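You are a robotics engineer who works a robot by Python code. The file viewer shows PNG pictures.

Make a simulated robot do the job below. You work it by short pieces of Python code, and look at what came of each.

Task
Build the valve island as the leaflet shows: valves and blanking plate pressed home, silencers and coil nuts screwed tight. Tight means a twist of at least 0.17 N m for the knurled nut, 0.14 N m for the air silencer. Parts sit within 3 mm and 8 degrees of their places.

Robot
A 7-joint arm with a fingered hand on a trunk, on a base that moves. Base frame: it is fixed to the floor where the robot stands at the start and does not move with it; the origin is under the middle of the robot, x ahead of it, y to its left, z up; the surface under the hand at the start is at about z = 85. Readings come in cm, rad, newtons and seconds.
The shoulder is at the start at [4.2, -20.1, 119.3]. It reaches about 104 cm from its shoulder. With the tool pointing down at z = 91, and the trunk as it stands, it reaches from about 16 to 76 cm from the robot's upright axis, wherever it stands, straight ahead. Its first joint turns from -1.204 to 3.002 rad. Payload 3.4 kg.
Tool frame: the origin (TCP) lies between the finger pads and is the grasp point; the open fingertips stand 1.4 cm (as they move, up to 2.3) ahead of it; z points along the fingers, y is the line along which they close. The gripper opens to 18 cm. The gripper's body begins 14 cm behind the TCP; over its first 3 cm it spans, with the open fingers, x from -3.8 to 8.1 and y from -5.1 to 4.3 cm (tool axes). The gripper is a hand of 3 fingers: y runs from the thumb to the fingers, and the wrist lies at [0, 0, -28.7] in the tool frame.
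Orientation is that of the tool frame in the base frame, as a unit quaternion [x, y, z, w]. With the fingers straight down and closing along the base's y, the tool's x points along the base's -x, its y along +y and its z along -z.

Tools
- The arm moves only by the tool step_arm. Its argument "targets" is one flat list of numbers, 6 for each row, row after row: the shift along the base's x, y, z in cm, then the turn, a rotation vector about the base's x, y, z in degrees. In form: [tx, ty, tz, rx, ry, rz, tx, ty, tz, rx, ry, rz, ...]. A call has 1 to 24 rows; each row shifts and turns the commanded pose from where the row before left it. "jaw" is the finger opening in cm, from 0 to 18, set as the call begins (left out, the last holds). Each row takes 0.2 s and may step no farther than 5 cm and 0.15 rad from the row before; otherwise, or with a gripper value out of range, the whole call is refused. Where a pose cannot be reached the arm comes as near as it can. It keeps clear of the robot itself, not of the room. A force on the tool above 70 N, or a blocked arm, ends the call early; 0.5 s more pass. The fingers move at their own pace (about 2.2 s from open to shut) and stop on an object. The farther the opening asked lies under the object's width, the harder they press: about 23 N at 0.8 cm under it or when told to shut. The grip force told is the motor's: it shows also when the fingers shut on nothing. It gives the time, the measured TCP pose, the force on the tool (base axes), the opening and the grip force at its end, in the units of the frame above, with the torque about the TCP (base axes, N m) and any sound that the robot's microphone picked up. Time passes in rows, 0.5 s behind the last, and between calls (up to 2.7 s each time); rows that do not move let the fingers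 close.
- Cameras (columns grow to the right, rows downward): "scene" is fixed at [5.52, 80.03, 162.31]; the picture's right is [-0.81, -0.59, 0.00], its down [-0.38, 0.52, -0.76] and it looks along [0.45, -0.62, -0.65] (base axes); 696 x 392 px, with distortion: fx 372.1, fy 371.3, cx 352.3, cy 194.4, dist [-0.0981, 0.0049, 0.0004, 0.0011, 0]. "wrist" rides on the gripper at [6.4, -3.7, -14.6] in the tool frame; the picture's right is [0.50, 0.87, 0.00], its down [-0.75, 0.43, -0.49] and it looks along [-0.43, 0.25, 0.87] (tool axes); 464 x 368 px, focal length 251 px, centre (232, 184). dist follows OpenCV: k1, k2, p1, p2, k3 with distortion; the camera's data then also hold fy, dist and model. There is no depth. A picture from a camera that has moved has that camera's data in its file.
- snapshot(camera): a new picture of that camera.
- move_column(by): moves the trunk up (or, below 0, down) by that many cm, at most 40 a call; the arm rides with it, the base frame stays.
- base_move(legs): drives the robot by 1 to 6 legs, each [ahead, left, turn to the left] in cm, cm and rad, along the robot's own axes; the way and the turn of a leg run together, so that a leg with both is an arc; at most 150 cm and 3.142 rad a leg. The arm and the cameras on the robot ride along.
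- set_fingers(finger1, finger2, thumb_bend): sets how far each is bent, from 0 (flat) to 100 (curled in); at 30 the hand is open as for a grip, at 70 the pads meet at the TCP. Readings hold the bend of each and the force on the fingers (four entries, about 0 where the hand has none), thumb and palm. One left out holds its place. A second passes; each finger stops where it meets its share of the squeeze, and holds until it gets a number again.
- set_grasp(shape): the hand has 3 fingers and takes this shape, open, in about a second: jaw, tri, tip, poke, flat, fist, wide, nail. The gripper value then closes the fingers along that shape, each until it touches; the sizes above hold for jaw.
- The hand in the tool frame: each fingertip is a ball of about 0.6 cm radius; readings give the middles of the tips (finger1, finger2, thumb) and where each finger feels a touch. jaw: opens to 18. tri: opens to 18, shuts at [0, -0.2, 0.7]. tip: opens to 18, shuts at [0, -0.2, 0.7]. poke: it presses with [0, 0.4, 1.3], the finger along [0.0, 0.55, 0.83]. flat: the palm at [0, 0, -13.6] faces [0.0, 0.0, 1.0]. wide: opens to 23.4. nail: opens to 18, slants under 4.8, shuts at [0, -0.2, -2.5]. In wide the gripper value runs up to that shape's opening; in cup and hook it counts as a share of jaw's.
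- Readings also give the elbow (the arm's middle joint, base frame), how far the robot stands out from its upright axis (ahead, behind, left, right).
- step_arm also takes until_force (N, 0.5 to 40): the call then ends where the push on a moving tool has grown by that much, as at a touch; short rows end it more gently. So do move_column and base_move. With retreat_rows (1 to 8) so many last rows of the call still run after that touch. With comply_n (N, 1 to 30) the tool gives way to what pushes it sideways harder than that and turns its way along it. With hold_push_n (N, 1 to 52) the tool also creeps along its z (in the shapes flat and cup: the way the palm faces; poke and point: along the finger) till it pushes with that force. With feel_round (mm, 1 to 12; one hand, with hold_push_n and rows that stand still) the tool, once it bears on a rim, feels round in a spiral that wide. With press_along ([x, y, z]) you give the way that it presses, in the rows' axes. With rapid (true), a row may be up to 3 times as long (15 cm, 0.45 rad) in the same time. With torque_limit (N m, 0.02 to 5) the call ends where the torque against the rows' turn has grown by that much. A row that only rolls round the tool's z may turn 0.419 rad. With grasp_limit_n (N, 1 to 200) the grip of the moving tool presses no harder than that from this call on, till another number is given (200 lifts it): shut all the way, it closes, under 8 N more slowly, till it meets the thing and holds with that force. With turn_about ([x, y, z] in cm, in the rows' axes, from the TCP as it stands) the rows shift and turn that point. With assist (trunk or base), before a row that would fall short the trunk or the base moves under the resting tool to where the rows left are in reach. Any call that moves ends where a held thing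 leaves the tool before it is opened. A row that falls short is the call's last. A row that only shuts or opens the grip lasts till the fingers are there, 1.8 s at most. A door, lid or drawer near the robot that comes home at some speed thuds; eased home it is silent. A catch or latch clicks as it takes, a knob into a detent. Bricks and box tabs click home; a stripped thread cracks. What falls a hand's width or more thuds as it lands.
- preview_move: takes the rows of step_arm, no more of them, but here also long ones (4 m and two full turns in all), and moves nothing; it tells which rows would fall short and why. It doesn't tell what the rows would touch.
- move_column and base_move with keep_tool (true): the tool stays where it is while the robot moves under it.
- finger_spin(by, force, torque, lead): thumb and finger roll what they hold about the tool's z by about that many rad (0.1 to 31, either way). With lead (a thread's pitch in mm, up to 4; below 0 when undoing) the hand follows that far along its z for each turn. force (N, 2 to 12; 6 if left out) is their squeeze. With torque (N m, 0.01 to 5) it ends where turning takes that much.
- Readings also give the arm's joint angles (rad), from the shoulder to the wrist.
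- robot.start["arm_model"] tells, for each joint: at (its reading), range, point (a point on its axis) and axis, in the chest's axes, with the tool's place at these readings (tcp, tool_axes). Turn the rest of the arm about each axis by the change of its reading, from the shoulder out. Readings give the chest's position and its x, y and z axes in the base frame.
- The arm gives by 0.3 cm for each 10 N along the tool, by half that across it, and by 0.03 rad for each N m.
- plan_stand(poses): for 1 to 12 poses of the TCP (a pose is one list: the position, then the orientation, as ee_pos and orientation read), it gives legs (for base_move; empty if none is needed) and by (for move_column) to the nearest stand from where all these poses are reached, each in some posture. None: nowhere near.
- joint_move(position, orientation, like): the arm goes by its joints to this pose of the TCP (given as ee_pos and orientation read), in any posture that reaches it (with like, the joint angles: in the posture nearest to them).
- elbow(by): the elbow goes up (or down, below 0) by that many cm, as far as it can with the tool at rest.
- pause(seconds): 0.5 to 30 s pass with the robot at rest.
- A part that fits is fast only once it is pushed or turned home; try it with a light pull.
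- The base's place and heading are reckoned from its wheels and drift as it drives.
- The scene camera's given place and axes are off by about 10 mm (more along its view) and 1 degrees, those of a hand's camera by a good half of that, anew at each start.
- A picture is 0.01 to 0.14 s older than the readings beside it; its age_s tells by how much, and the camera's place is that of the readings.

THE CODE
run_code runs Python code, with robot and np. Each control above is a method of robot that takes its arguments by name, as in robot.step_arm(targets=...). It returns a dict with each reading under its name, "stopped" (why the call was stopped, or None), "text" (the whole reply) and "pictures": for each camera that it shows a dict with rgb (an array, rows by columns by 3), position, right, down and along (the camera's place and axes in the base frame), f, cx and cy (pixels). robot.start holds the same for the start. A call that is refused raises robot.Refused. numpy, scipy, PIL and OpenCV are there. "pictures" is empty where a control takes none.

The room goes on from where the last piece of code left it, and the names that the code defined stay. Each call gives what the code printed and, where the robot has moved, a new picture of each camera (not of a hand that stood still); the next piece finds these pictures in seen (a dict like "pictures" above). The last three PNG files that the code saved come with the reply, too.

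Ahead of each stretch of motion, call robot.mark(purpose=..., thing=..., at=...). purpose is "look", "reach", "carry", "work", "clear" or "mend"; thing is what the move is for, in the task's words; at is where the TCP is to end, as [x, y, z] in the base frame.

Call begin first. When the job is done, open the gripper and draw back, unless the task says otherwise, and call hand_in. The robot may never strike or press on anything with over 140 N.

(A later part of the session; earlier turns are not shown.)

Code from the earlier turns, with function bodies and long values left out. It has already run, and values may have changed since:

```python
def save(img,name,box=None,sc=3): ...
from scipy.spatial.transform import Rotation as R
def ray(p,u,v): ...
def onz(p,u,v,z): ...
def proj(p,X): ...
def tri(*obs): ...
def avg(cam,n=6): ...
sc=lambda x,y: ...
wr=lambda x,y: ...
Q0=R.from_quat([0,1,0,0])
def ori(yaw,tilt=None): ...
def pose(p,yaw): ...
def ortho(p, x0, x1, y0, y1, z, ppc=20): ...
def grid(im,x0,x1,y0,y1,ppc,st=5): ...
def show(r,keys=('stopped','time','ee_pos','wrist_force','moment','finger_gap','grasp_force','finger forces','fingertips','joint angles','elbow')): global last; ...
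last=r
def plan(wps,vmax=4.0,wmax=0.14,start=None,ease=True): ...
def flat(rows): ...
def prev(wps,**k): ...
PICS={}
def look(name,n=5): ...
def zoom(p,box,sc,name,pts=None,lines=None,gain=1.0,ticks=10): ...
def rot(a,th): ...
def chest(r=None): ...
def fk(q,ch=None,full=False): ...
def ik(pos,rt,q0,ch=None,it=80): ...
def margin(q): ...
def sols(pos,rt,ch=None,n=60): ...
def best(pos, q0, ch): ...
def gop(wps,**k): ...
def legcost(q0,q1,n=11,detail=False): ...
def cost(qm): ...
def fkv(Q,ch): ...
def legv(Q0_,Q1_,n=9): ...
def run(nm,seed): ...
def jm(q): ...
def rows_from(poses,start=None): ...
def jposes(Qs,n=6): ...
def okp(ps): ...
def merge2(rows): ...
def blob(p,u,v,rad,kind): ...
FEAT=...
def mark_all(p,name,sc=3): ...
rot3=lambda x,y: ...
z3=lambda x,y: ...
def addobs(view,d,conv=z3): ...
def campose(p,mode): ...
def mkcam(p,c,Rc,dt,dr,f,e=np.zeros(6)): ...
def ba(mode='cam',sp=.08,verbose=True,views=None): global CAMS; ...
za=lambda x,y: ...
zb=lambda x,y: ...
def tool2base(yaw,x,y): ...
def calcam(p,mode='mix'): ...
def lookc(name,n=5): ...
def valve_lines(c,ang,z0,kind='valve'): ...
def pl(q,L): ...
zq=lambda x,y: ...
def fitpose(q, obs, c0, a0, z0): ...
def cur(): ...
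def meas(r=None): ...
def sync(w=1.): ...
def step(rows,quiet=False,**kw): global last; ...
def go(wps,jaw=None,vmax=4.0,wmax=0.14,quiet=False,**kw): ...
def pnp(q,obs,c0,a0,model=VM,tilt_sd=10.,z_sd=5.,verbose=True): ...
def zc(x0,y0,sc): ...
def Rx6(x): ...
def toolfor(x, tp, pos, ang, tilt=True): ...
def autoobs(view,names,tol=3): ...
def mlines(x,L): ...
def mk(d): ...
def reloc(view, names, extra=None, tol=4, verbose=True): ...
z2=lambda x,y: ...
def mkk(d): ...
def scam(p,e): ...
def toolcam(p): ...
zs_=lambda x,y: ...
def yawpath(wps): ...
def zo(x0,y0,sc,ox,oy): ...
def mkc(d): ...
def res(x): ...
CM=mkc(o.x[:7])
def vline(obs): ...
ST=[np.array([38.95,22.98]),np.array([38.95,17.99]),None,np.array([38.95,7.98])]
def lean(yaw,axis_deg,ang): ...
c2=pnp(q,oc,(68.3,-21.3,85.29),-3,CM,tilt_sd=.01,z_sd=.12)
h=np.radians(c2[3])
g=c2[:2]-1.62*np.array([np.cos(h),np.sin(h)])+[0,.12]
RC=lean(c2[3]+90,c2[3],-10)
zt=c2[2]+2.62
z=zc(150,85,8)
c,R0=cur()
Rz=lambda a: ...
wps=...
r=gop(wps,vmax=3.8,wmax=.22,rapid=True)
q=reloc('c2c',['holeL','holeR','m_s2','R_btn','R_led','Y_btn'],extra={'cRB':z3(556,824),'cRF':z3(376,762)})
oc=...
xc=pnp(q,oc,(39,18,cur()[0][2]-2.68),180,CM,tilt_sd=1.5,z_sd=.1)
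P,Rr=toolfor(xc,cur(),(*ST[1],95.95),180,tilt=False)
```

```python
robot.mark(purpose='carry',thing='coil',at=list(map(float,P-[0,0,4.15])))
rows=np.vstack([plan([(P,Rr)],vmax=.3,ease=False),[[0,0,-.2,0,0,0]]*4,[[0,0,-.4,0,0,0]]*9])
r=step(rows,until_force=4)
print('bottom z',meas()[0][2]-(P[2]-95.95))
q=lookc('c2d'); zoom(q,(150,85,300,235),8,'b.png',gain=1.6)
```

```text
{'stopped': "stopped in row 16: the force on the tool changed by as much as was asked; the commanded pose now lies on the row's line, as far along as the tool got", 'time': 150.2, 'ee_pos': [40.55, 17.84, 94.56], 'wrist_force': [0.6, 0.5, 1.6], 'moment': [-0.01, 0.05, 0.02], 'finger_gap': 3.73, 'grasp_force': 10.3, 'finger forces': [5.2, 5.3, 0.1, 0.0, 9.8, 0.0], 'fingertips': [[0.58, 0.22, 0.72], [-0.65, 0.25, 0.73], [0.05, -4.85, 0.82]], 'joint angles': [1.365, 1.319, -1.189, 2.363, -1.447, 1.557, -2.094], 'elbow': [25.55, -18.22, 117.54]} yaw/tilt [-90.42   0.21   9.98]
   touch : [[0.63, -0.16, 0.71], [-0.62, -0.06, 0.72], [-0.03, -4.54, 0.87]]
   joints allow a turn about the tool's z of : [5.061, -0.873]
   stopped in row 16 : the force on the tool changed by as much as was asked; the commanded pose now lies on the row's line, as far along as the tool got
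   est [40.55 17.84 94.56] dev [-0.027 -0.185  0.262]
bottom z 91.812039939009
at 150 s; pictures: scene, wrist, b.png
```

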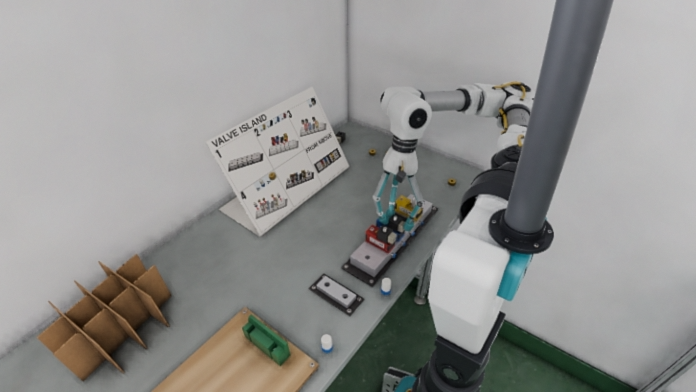

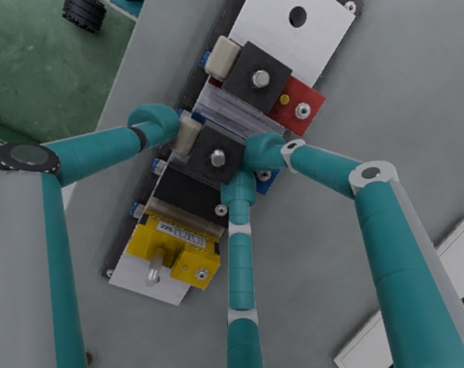

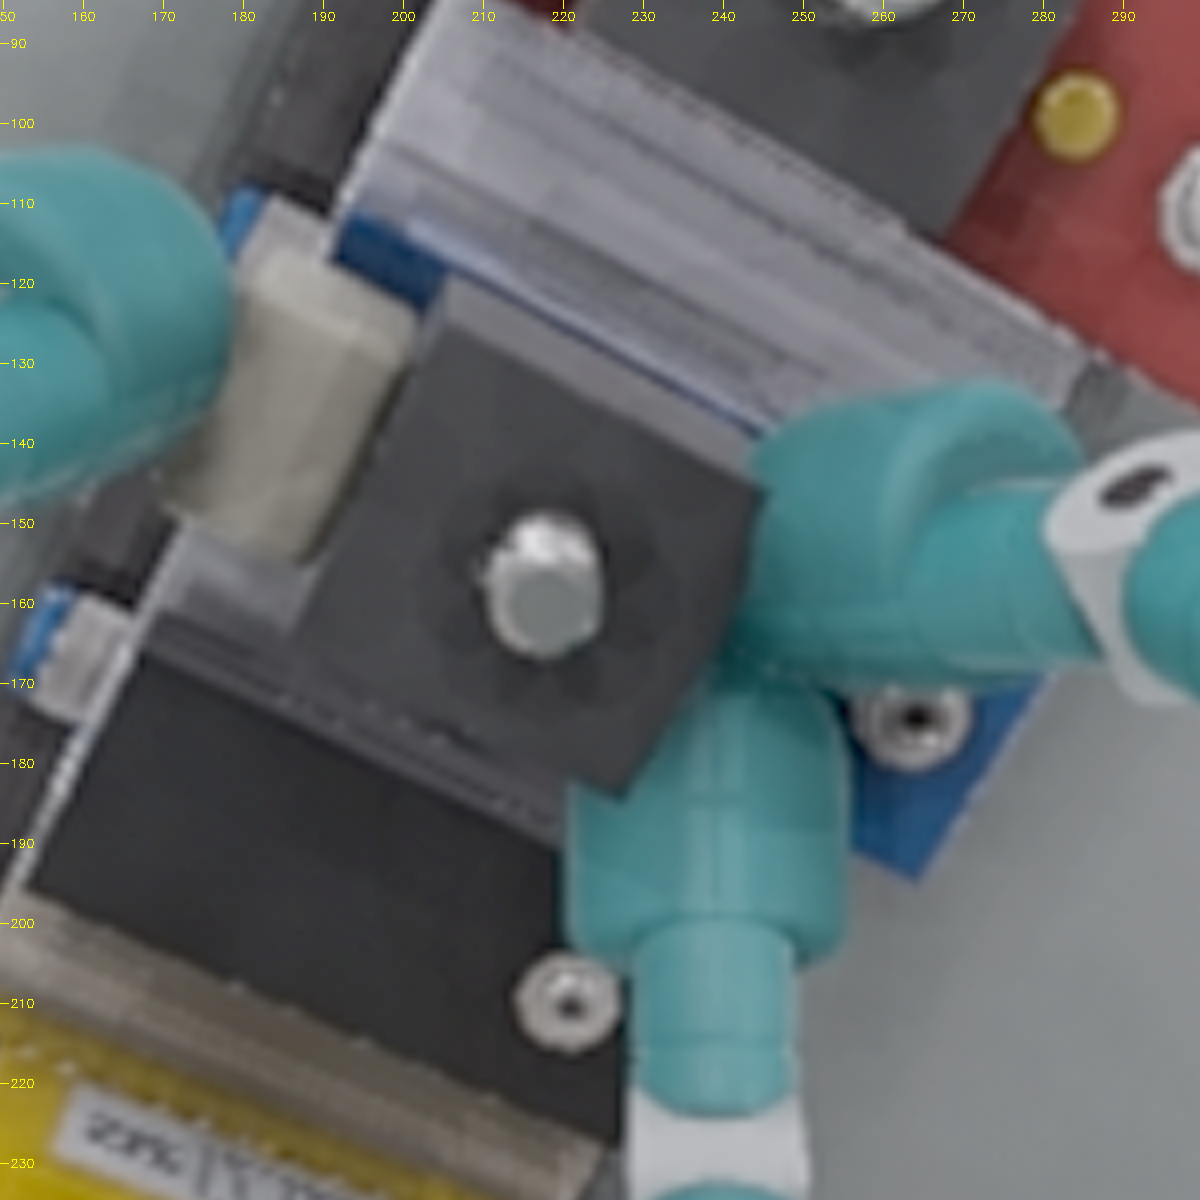

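```python
robot.mark(purpose='clear',thing='coil',at=[41,17,100])
r=robot.set_fingers(finger1=66.5,finger2=66.5,thumb_bend=44); sync(.4); print(r['finger forces'],r['wrist_force'])
def leanto(yaw,wx,wy):
    zt=-np.array([wx,wy,np.sqrt(28.7**2-wx*wx-wy*wy)])/28.7; ax=np.cross([0,0,-1.],zt); n=np.linalg.norm(ax)
    return R.from_rotvec(ax/n*np.arcsin(n))*ori(yaw)
def coilgrasp(c,wx,wy,hf=2.05):
    h=np.radians(c[3]); d=np.array([np.cos(h),np.sin(h),0]); Rg=leanto(c[3]+90,wx,wy)
    return np.array(c[:3])-1.97*d+[0,0,hf]-Rg.apply([0,.35,.75]),Rg
c3=np.array([84.0,-15.6,85.35,102.4])
G,RC=coilgrasp(c3,-7.8,0.85); hov=G-3.7*RC.apply([0,0,1]); print(G,hov)
c,R0=cur()
wps=[(c+[0.1,-.3,3.3],R0),(c+[2.5,-1.5,6.3],R0),((58,-3,100),leanto(235,-3,-1)),((74,-14.5,97),leanto(200,-7,1)),(hov+[-2,.3,2.3],RC),(hov,RC)]
for p_,r_ in wps[2:]+[(G,RC)]:
    q_,e,el=ik(p_,r_,[1.5,1,-1.5,1.2,-1.6,1.5,-1.8],chest()); _,_,pts,axs=fk(q_,chest(),True); print((pts[5]-12*axs[5]).round(1),el.round(1),q_.round(2),round(e,4))
robot.mark(purpose='reach',thing='coil',at=list(map(float,G)))
if max(r['finger forces'])<1.5:
    r=gop(wps,vmax=4.0)
    print(r['stands out'],r['robot x, y, heading'][1]-r['stands out'][3])
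    q=lookc('c3a'); t,rt=cur(); tips=t+rt.apply(np.array(last['fingertips']))
    zoom(q,(130,60,340,260),6,'a.png',pts=proj(q,np.vstack([Rx6([0,0,0,c3[3],0,0]).apply(list(CM.values()))+c3[:3],tips])),gain=1.6)
```

```text
[0.1, 0.1, 0.1, 0.0, 0.1, 0.0] [0.5, 0.0, 0.5]
[ 84.148 -17.16   88.091] [ 83.143 -17.051  91.65 ]
[ 59.2 -15.2 128.6] [ 23.7 -19.4 121. ] [ 1.69  1.37 -1.41  1.72 -1.53  1.67 -2.17] 0.0
[ 66.7 -25.5 125.2] [ 31.7 -16.1 120.5] [ 1.64  1.15 -1.43  1.13 -1.66  1.46 -1.94] 0.0
[ 70.8 -27.6 121.2] [ 38.  -11.7 119.5] [ 1.6   0.95 -1.42  0.74 -1.65  1.36 -2.  ] 0.0
[ 72.  -27.7 118.7] [ 40.3  -9.5 118.6] [ 1.57  0.87 -1.42  0.58 -1.63  1.32 -2.08] 0.0
[ 72.4 -27.6 115. ] [ 41.7  -7.9 117.1] [ 1.52  0.81 -1.41  0.48 -1.61  1.26 -2.13] 0.0
{'stopped': None, 'time': 156.4, 'ee_pos': [83.3, -17.01, 91.42], 'wrist_force': [-0.8, 0.5, -0.9], 'moment': [-0.04, -0.03, 0.01], 'finger_gap': 5.94, 'grasp_force': 0.0, 'finger forces': [0.0, 0.1, 0.0, 0.0, 0.0, 0.0], 'fingertips': [[1.29, 0.81, 0.71], [-1.38, 0.79, 0.78], [-0.01, -6.46, 0.71]], 'joint angles': [1.487, 0.89, -1.136, 0.675, -1.845, 1.401, -2.046], 'elbow': [39.6, -10.18, 116.18]} yaw/tilt [-167.65  -15.96   -2.1 ]
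   joints allow a turn about the tool's z of : [5.061, -0.873]
   est [ 83.174 -17.043  91.604] dev [ 0.157  0.041 -0.23 ]
[78.6, 28.5, 25.7, 65.2] -26.810000000000002
at 156 s; pictures: scene, wrist, a.png
```

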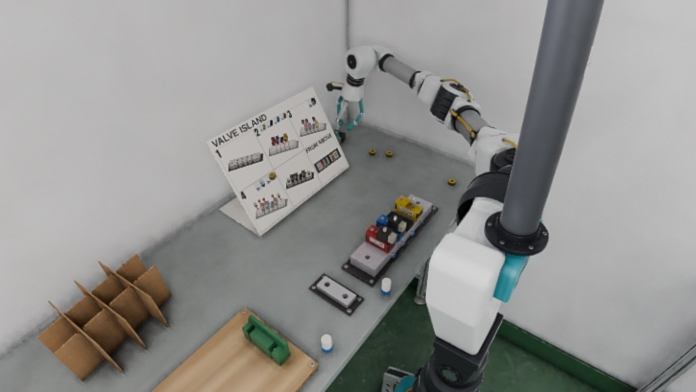

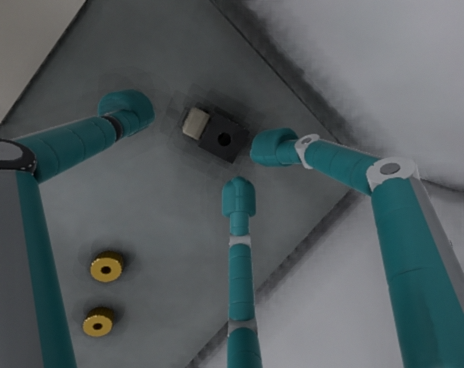

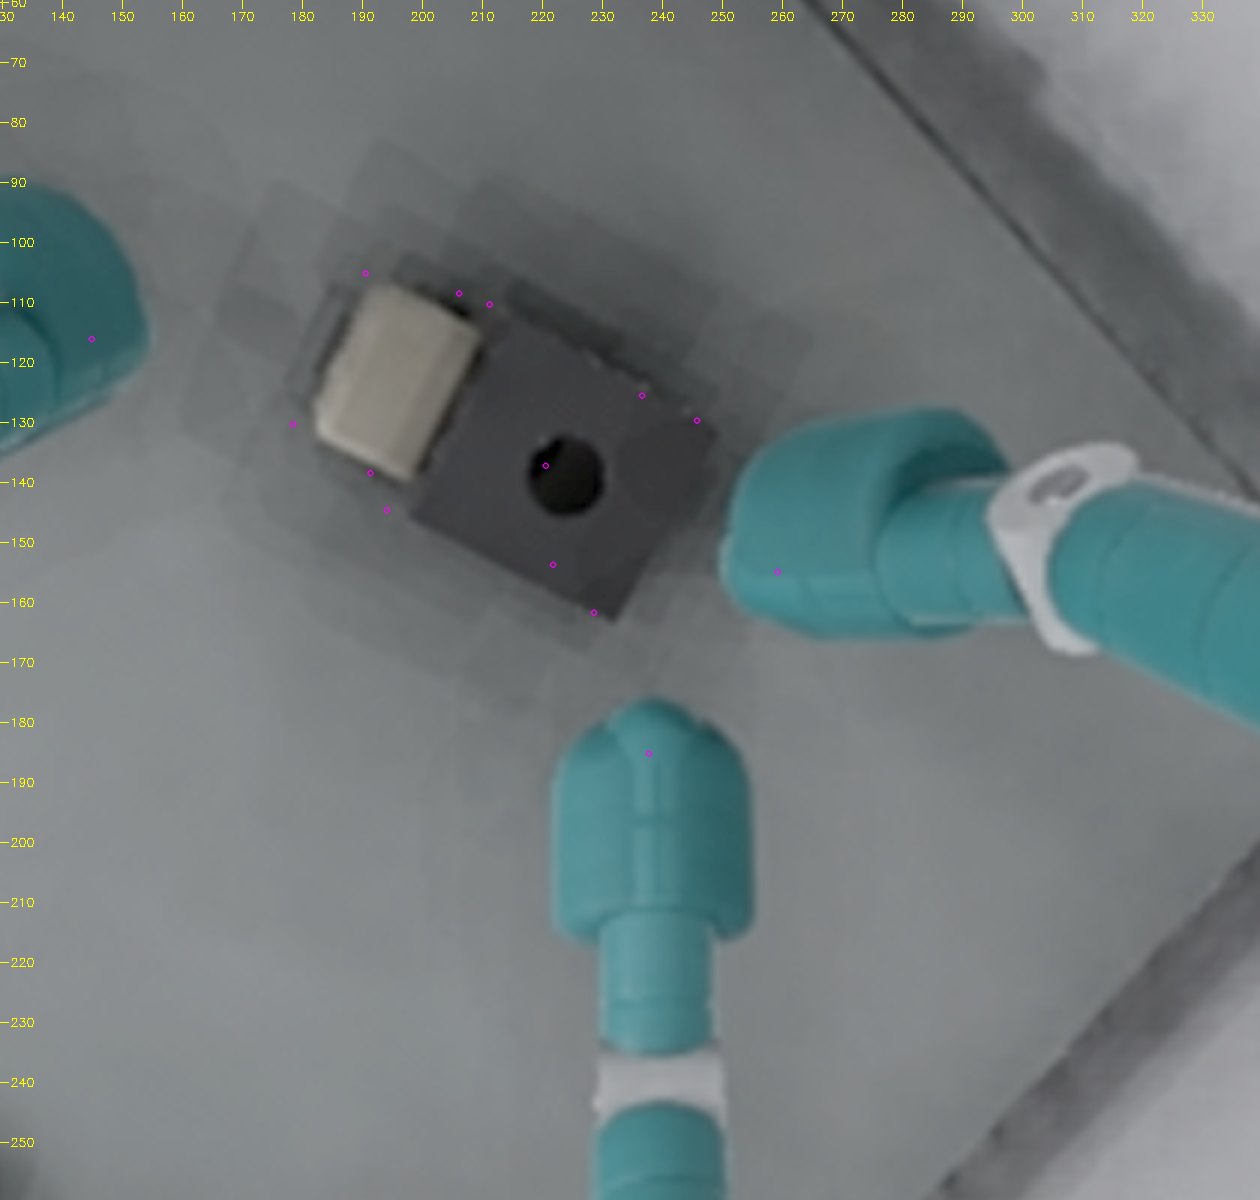

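```python
qt=calcam(PICS['c3a'],'tcp')
z=zc(130,60,6); oc={k:z(*v) for k,v in {'hole':(566,476),'f-':(512,313),'f+':(408,517),'r-':(720,432),'r+':(614,624),'c+':(313,430)}.items()}
c3=pnp(qt,oc,(84,-15.7,85.45),102,CM,tilt_sd=.01,z_sd=.12)
G,RC=coilgrasp(c3,-7.8,0.85,2.0); print(G)
r=go([(cur()[0]*.6+G*.4+[0,-.15,0],RC),(G,RC)],vmax=1.0,quiet=True)
r=robot.set_fingers(finger1=70,finger2=70,thumb_bend=62); show(r); print(r['bend'])
q=lookc('c3b'); zoom(q,(150,85,300,235),8,'a.png',gain=1.8)
```

```text
pnp [ 84.018 -15.941  85.616 101.683  -0.     -0.   ] res [ 0.1 -0.1  0.2  0.1 -0.1  0.1 -0.3 -0.  -0.3 -0.3  0.3  0.1]
[ 84.147 -17.505  88.308]
{'stopped': None, 'time': 159.1, 'ee_pos': [84.24, -17.73, 88.31], 'wrist_force': [0.0, 0.3, 0.6], 'moment': [0.02, -0.01, 0.04], 'finger_gap': 3.76, 'grasp_force': 9.1, 'finger forces': [4.9, 4.8, 0.1, 0.0, 9.5, 0.0], 'fingertips': [[0.67, 0.32, 0.89], [-0.66, 0.3, 0.8], [-0.04, -4.91, 0.74]], 'joint angles': [1.459, 0.841, -1.134, 0.567, -1.843, 1.344, -2.086], 'elbow': [40.9, -8.76, 115.32]} yaw/tilt [-168.6   -15.82   -2.25]
   mean force : [0.03, -0.28, 0.08]
   touch : [[0.74, -0.09, 0.73], [-0.7, -0.14, 0.69], [0.02, -4.49, 0.76]]
[69.0, 69.0, 51.0]
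at 159 s; pictures: scene, wrist, a.png
```

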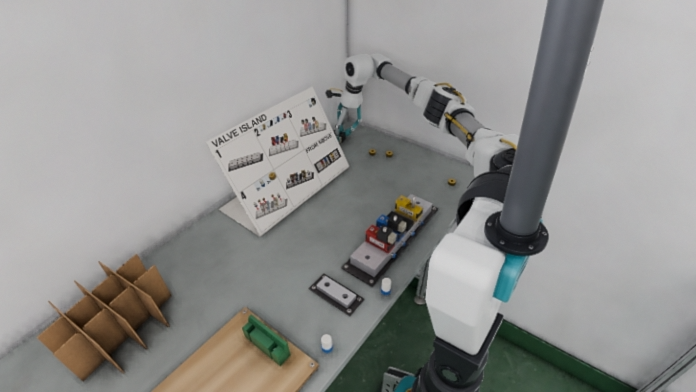

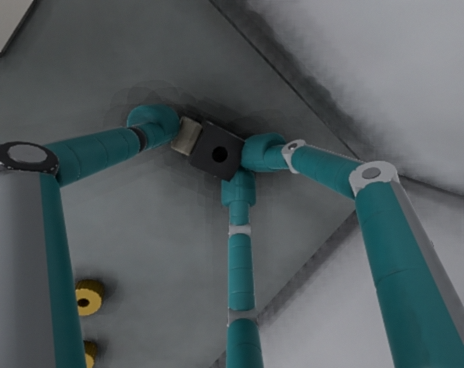

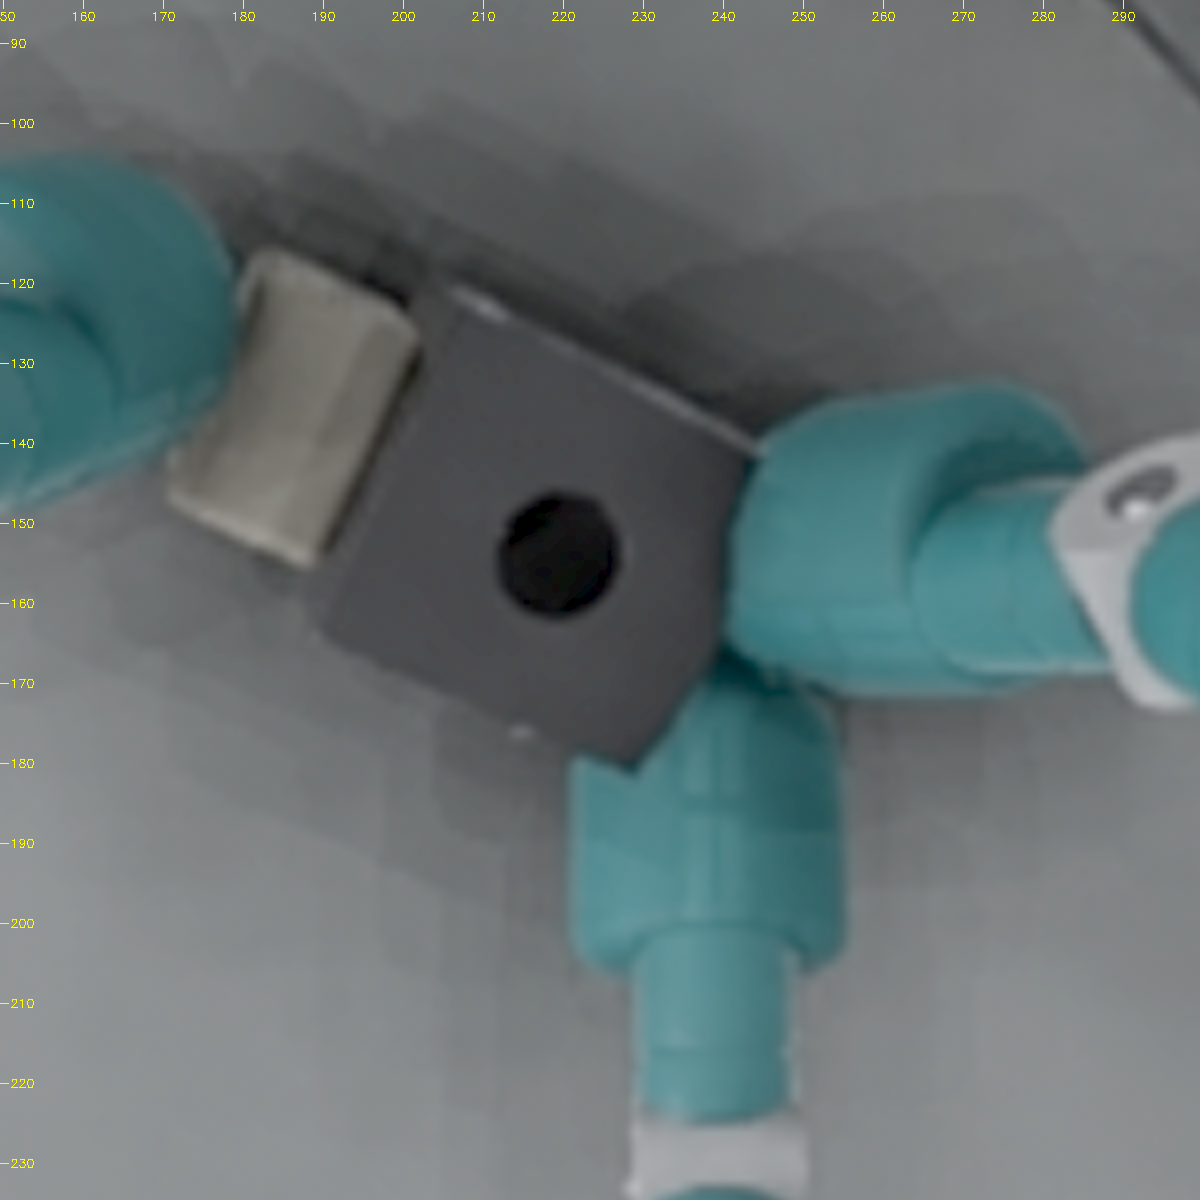

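```python
qt=calcam(PICS['c3b'],'tcp')
z=zc(150,85,8); oc={k:z(*v) for k,v in {'hole':(559,555),'f-':(467,310),'f+':(322,637),'r+':(636,778),'c+':(164,497)}.items()}
xc=pnp(qt,oc,(84,-16,85.6),102,CM,tilt_sd=1.0,z_sd=.1); DZ=cur()[0][2]-xc[2]; print(DZ)
ST[3]=np.array([38.95,8.02])
P,Rr=toolfor(xc,PICS['c3b']['tcp'],(*ST[3],96.45),180,tilt=False); print(P,(Rr*Q0.inv()).as_euler('zyx',degrees=True))
robot.mark(purpose='carry',thing='coil',at=list(map(float,P)))
c,R0=cur()
wps=[(c+[-.7,.1,2.8],R0),((73,-13.5,96.5),Rz(8)*R0),((57,-3,99.5),Rz(40)*R0),((45,6,100.2),Rz(70)*R0),((P[0]+.6,P[1]-.2,P[2]+.8),Rr),(P,Rr)]
for p_,r_ in wps[1:]:
    q_,e,el=ik(p_,r_,[1.5,1,-1.3,1.2,-1.6,1.5,-1.8],chest()); _,_,pts,axs=fk(q_,chest(),True); print((pts[5]-12*axs[5]).round(1),el.round(1),q_.round(2),round(e,4))
r=gop(wps,vmax=3.8)
q=lookc('c3c'); zoom(q,(0,0,464,368),3,'a.png',ticks=20,pts=proj(q,[FEAT[k][0] for k in FEAT if k[:2] in('ho','m_','sm','cL','cR','R_','K_','B_','Y_')]))
zoom(q,(150,85,300,235),8,'b.png',gain=1.6)
```

```text
pnp [ 84.09  -16.114  85.396 102.231   0.411  -0.209] res [ 0.5  0.2  0.4 -0.1 -1.2 -0.6  0.7  0.1 -0.3  0.4]
2.9163995122995487
[40.367  7.792 99.366] [-89.877  -5.032  15.06 ]
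[ 65.2 -25.7 124.1] [ 30.1 -17.1 118.2] [ 1.55  1.21 -1.28  1.22 -1.67  1.47 -1.91] 0.0
[ 54.1 -18.7 126.2] [ 18.3 -20.7 119.3] [ 1.5   1.53 -1.22  1.82 -1.45  1.51 -2.17] 0.0
[ 47.6 -11.2 126. ] [ 12.9 -20.9 120.2] [ 1.48  1.67 -1.19  2.16 -1.28  1.52 -2.48] 0.0
[ 44.9  -9.8 125.7] [ 10.5 -20.8 120.6] [ 1.48  1.73 -1.18  2.26 -1.23  1.51 -2.58] 0.0
[ 44.2  -9.6 124.9] [  9.7 -20.7 120.8] [ 1.46  1.75 -1.19  2.28 -1.24  1.49 -2.58] 0.0
{'stopped': None, 'time': 163.4, 'ee_pos': [40.35, 7.72, 99.29], 'wrist_force': [0.1, 0.3, -1.6], 'moment': [0.0, -0.05, -0.02], 'finger_gap': 3.69, 'grasp_force': 9.8, 'finger forces': [5.1, 5.0, 0.1, 0.1, 9.5, 0.0], 'fingertips': [[0.58, 0.3, 0.66], [-0.53, 0.33, 0.68], [-0.04, -4.91, 0.74]], 'joint angles': [1.37, 1.765, -1.114, 2.292, -1.234, 1.459, -2.58], 'elbow': [9.3, -20.29, 121.68]} yaw/tilt [-90.03  -5.32  15.2 ]
   touch : [[0.57, -0.15, 0.73], [-0.64, -0.11, 0.73], [-0.03, -4.53, 0.78]]
   joints allow a turn about the tool's z of : [6.283, -0.349]
   est [40.363  7.777 99.351] dev [-0.017 -0.072 -0.076]
at 163 s; pictures: scene, wrist, a.png, b.png
```

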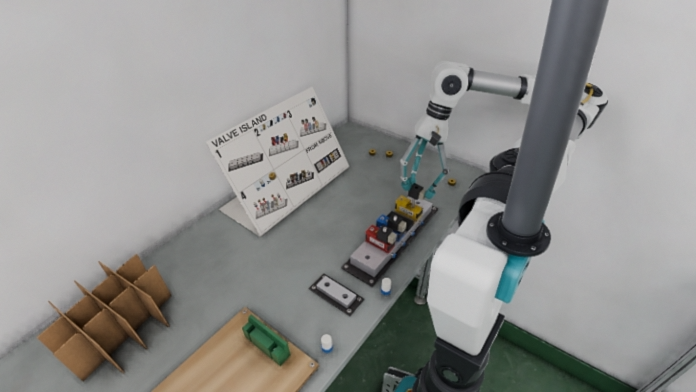

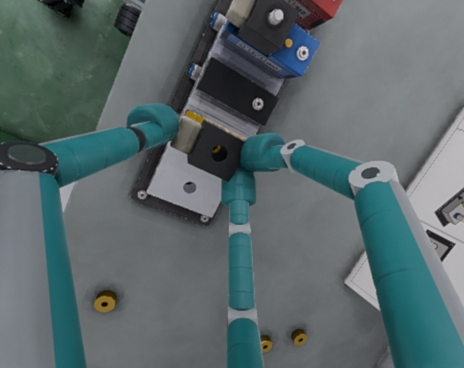

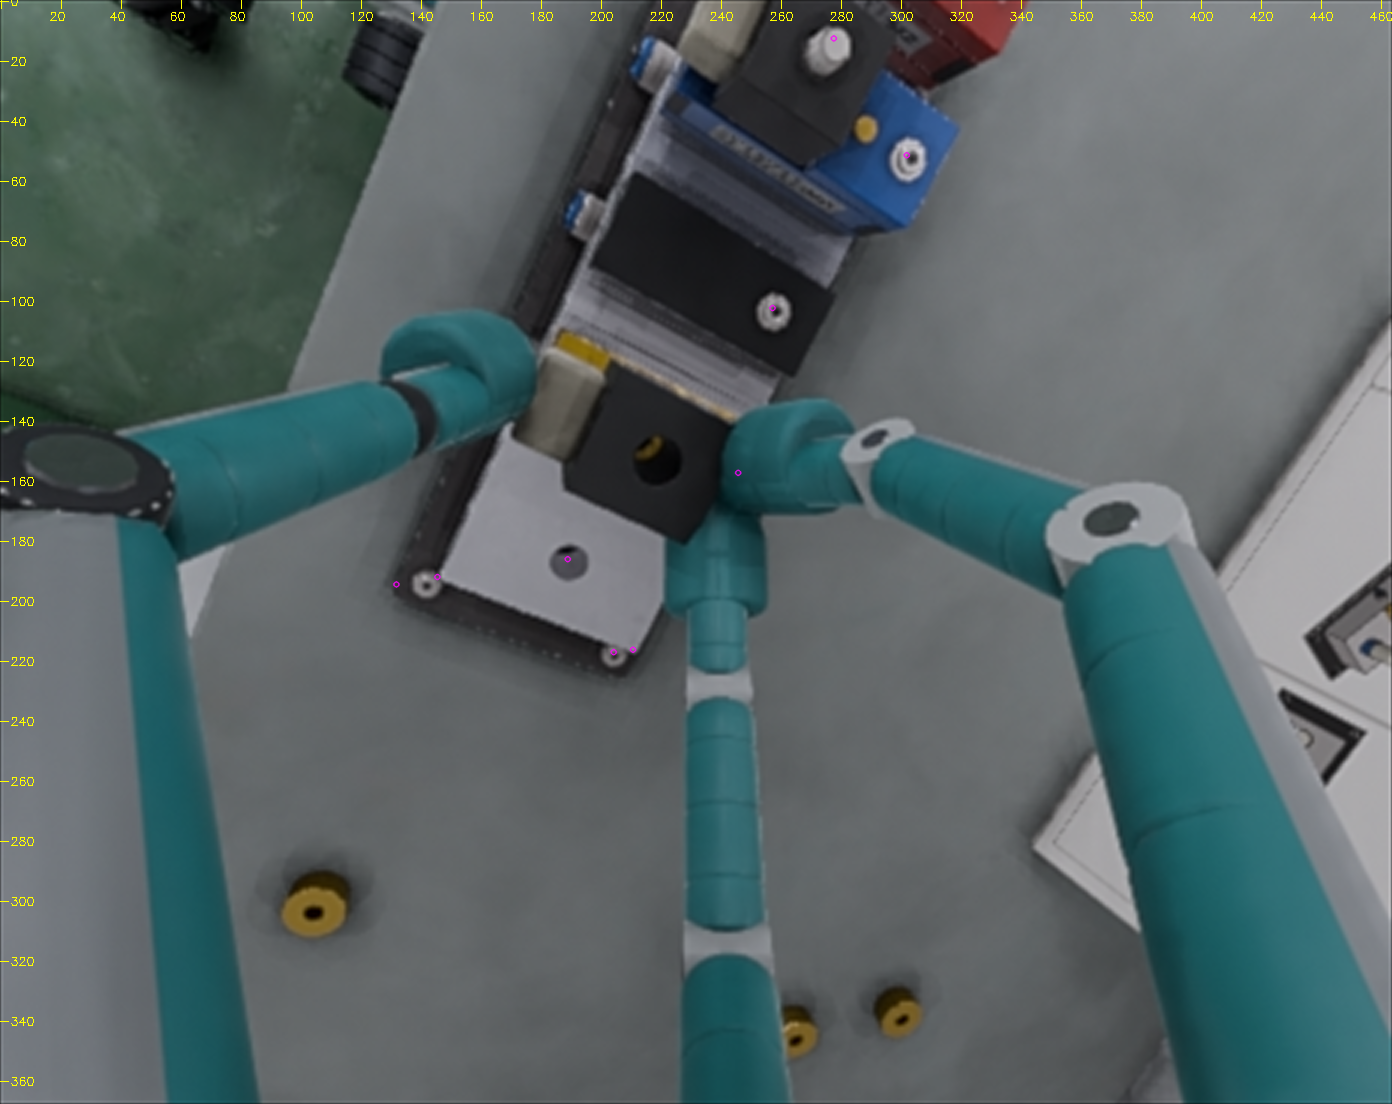

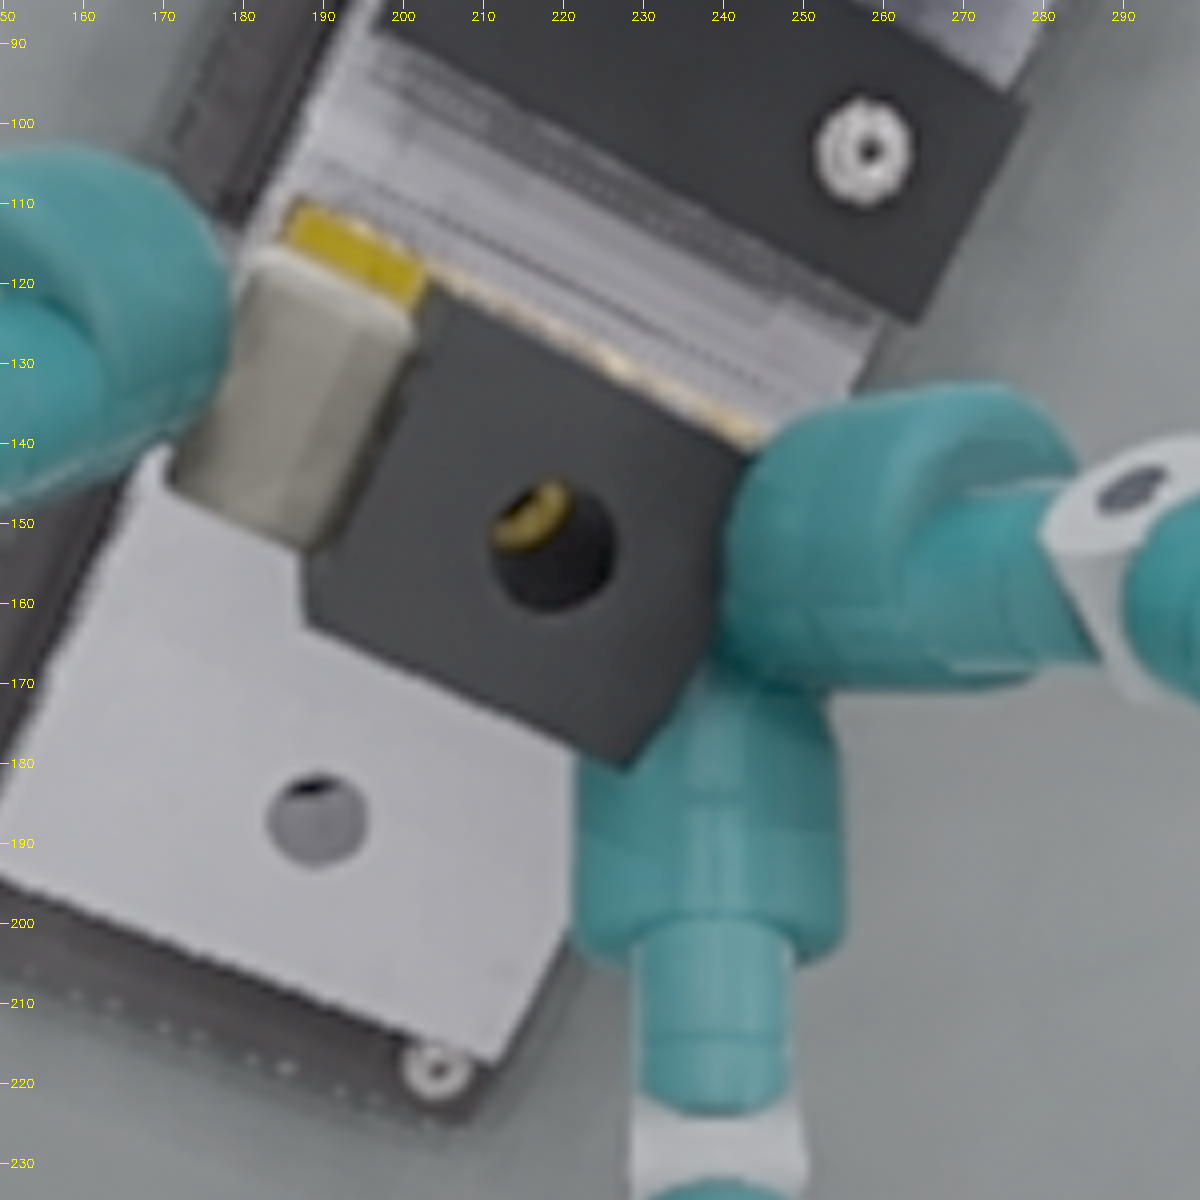

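```python
q=reloc('c3c',['holeR','K_btn','B_btn'],extra={'cRB':z(497,1066),'cRF':z3(438,579),'B_stem':z3(833,43)})
oc={k:z(*v) for k,v in {'hole':(553,547),'f+':(305,622),'r+':(629,773),'c+':(160,487),'fb+':(298,555),'fb-':(425,277)}.items()}
xc=pnp(q,oc,(39,8,cur()[0][2]-2.9),180,CM,tilt_sd=1.5,z_sd=.1)
def circ(c,r_,Rm=R.identity(),n=24):
    a=np.linspace(0,2*np.pi,n+1); P_=Rm.apply(np.c_[r_*np.cos(a),r_*np.sin(a),0*a])+c; return list(zip(P_[:-1],P_[1:]))
zoom(q,(195,130,245,180),20,'b.png',gain=1.8,lines=pl(q,circ(xc[:3],.485,Rx6(xc))+circ(xc[:3]+Rx6(xc).apply([0,0,2.886]),.485,Rx6(xc))+circ([*ST[3],95.5],.44)))
```

```text
reloc [-0.042  0.075 -0.027] [ 0.041  0.11  -0.053] {'holeR': [-0.0, 0.1], 'K_btn': [-0.0, -0.0], 'B_btn': [-0.2, -0.1], 'cRB': [-0.7, -0.6], 'cRF': [0.2, 0.4], 'B_stem': [0.5, 0.0]}
pnp [ 38.863   8.08   96.288 179.287  -0.767  -1.741] res [ 0.2  0.1 -0.1 -0.2  0.6  0.1 -0.5  0.2 -0.4 -0.3  0.4  0.1]
at 163 s; pictures: b.png
```

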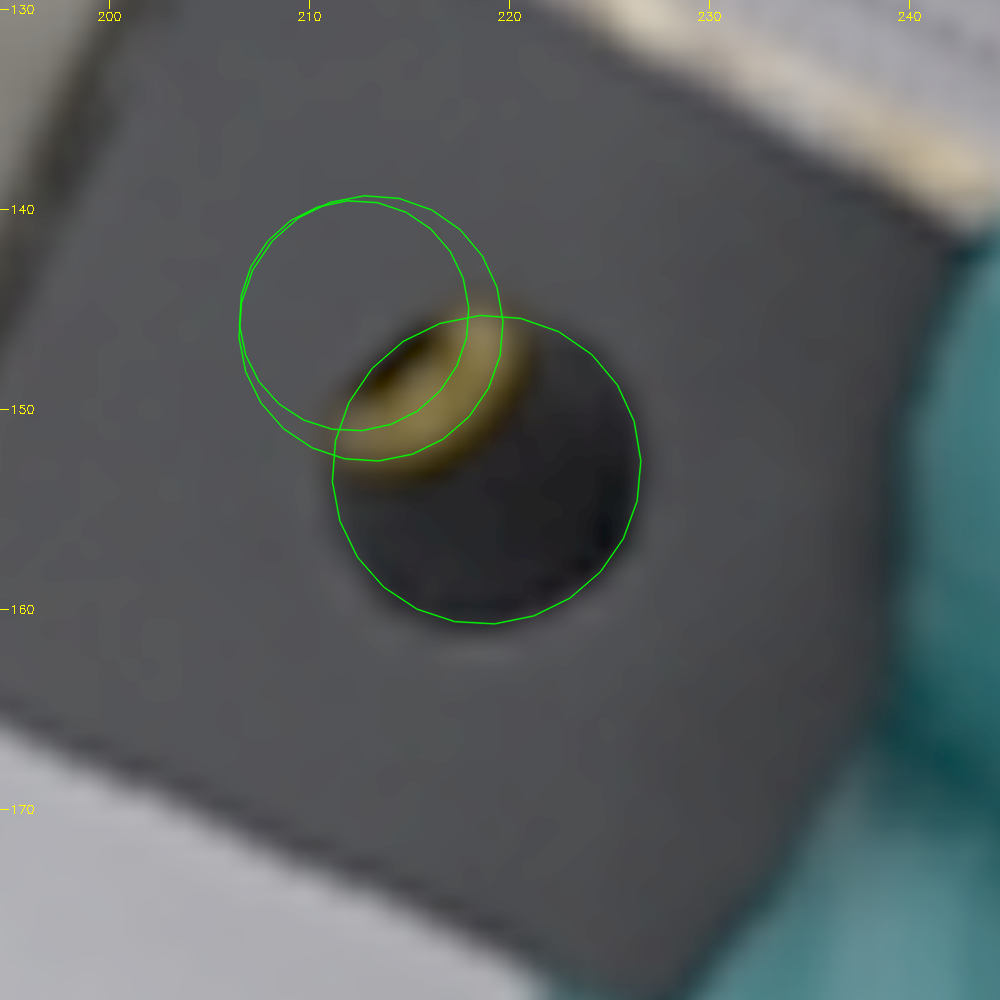

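```python
z0=cur()[0][2]
robot.mark(purpose='carry',thing='coil',at=[40.38,7.77,94.85])
rows=np.vstack([[[.02,0,-.3,0,0,.5]],[[0,0,-.2,0,0,0]]*4,[[0,0,-.4,0,0,0]]*10])
r=step(rows,until_force=4)
print('bottom z',meas()[0][2]-z0+96.3)
q=lookc('c3d'); zoom(q,(150,85,300,235),8,'b.png',gain=1.6)
```

```text
{'stopped': "stopped in row 15: the force on the tool changed by as much as was asked; the commanded pose now lies on the row's line, as far along as the tool got", 'time': 167.1, 'ee_pos': [40.47, 7.83, 94.89], 'wrist_force': [1.8, -0.9, 0.5], 'moment': [-0.02, 0.04, 0.03], 'finger_gap': 3.69, 'grasp_force': 10.5, 'finger forces': [6.2, 5.9, 0.0, 0.0, 9.3, 0.0], 'fingertips': [[0.58, 0.3, 0.66], [-0.53, 0.33, 0.68], [-0.04, -4.91, 0.74]], 'joint angles': [1.3, 1.78, -1.197, 2.306, -1.312, 1.339, -2.62], 'elbow': [8.99, -20.2, 121.96]} yaw/tilt [-89.63  -5.19  15.31]
   touch : [[0.62, -0.12, 0.68], [-0.46, -0.05, 0.71], [0.0, -4.52, 0.78]]
   joints allow a turn about the tool's z of : [6.283, -0.349]
   stopped in row 15 : the force on the tool changed by as much as was asked; the commanded pose now lies on the row's line, as far along as the tool got
   est [40.47  7.83 94.89] dev [0.087 0.053 0.639]
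bottom z 91.83888039016034
at 167 s; pictures: scene, wrist, b.png
```

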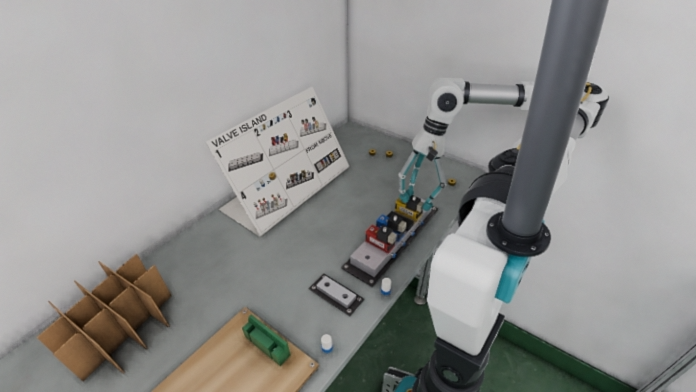

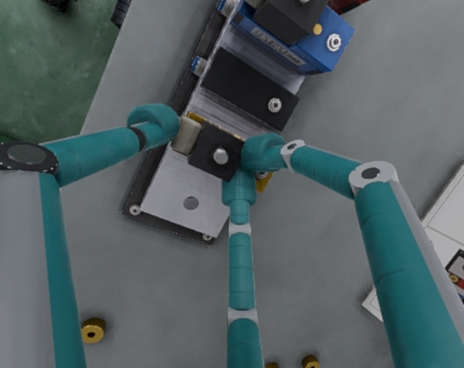

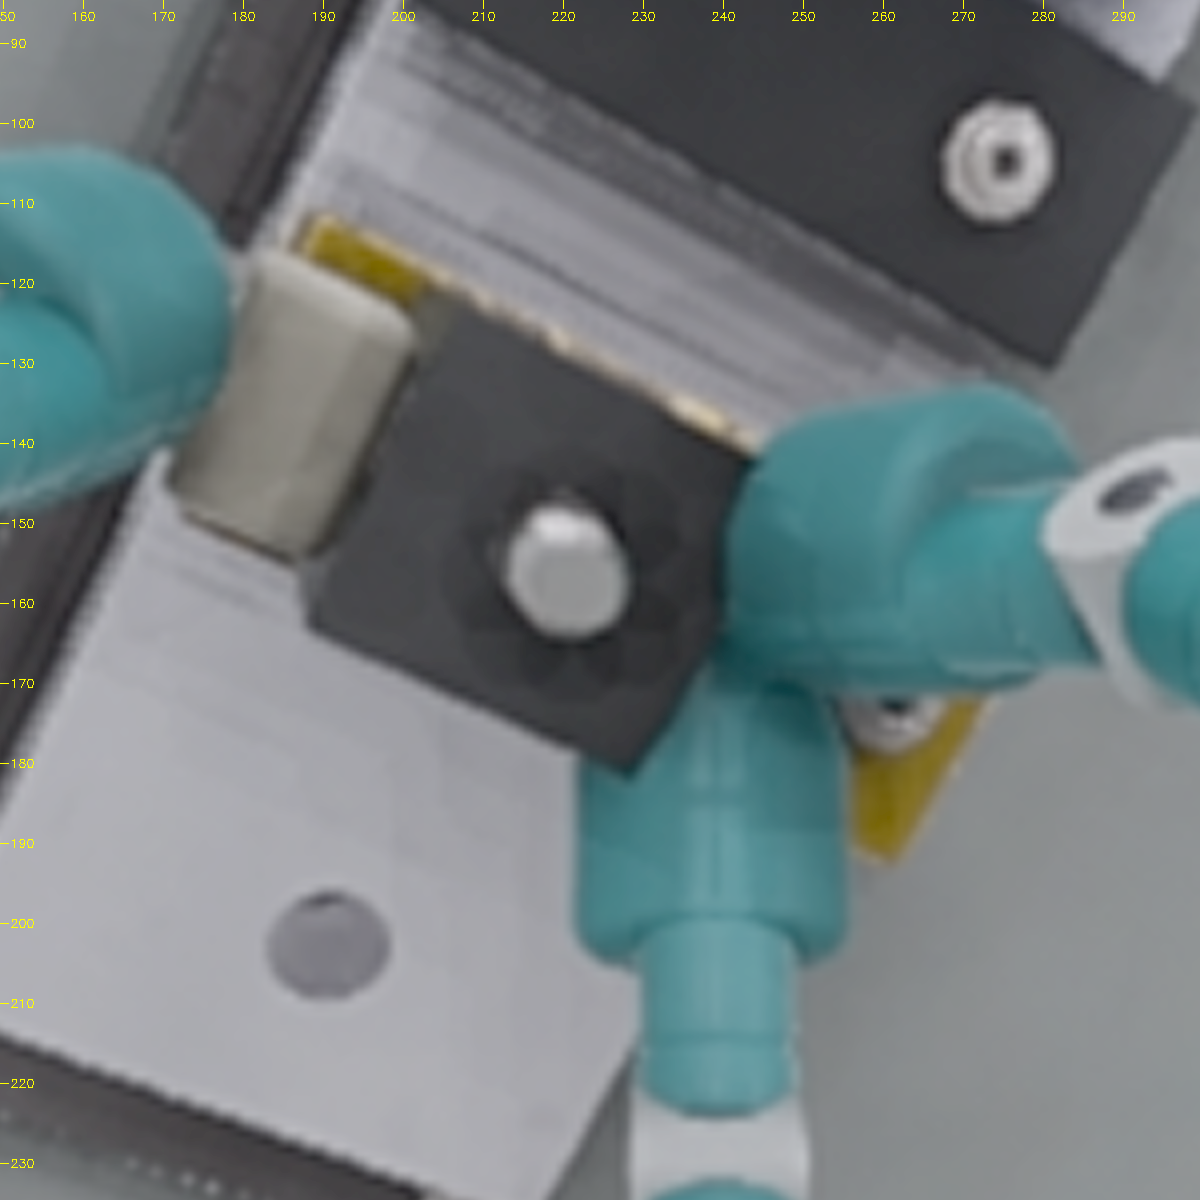

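```python
robot.mark(purpose='clear',thing='coil',at=[40.5,3,100])
r=robot.set_fingers(finger1=66,finger2=66,thumb_bend=47); sync(.4); print(r['finger forces'],r['wrist_force'])
c,R0=cur()
if max(r['finger forces'])<1.5:
    r=gop([(c+[0,-.6,3.3],R0),((40,2,100.5),leanto(245,-1,-3))],vmax=3,quiet=True)
    r=robot.set_grasp(shape='tip'); show(r,('stopped','shape','finger_gap','fingertips','bend'))
    NA=np.array([37.41,-16.94])
    robot.mark(purpose='reach',thing='knurled nut',at=[NA[0],NA[1],86.7])
    r=gop([((38.5,-11,98),200),((NA[0],NA[1],93),180),((NA[0],NA[1],90),180)],vmax=3,jaw=4.2)
    print(r['stands out'],r['robot x, y, heading'][1]-r['stands out'][3])
    q=lookc('nA'); zoom(q,(160,85,310,235),8,'a.png',gain=1.2)
```

```text
[0.1, 0.0, 0.1, 0.0, 0.1, 0.1] [0.5, 0.6, -0.5]
{'stopped': None, 'shape': 'tip', 'finger_gap': 17.99, 'fingertips': [[8.08, 4.65, 0.85], [-8.04, 4.67, 0.74], [0.02, -9.48, 0.8]], 'bend': [31.0, 31.0, 30.0]} yaw/tilt [-114.43   -1.81    6.08]
{'stopped': None, 'time': 173.6, 'ee_pos': [37.21, -17.03, 89.87], 'wrist_force': [-0.1, 0.5, 0.6], 'moment': [-0.02, 0.01, -0.03], 'finger_gap': 3.9, 'grasp_force': 0.1, 'finger forces': [0.0, 0.1, 0.1, 0.0, 0.0, 0.1], 'fingertips': [[2.08, 1.21, 0.71], [-2.04, 1.24, 0.75], [-0.03, -2.54, 0.69]], 'joint angles': [1.227, 1.986, -1.318, 1.936, -1.468, 1.395, -1.606], 'elbow': [2.27, -18.35, 124.91]} yaw/tilt [180.     0.11   0.11]
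   joints allow a turn about the tool's z of : [4.538, -1.396]
   est [ 37.37  -16.958  89.974] dev [-0.2  -0.09 -0.13]
[36.7, 28.7, 25.7, 66.7] -28.310000000000002
at 174 s; pictures: scene, wrist, a.png
```

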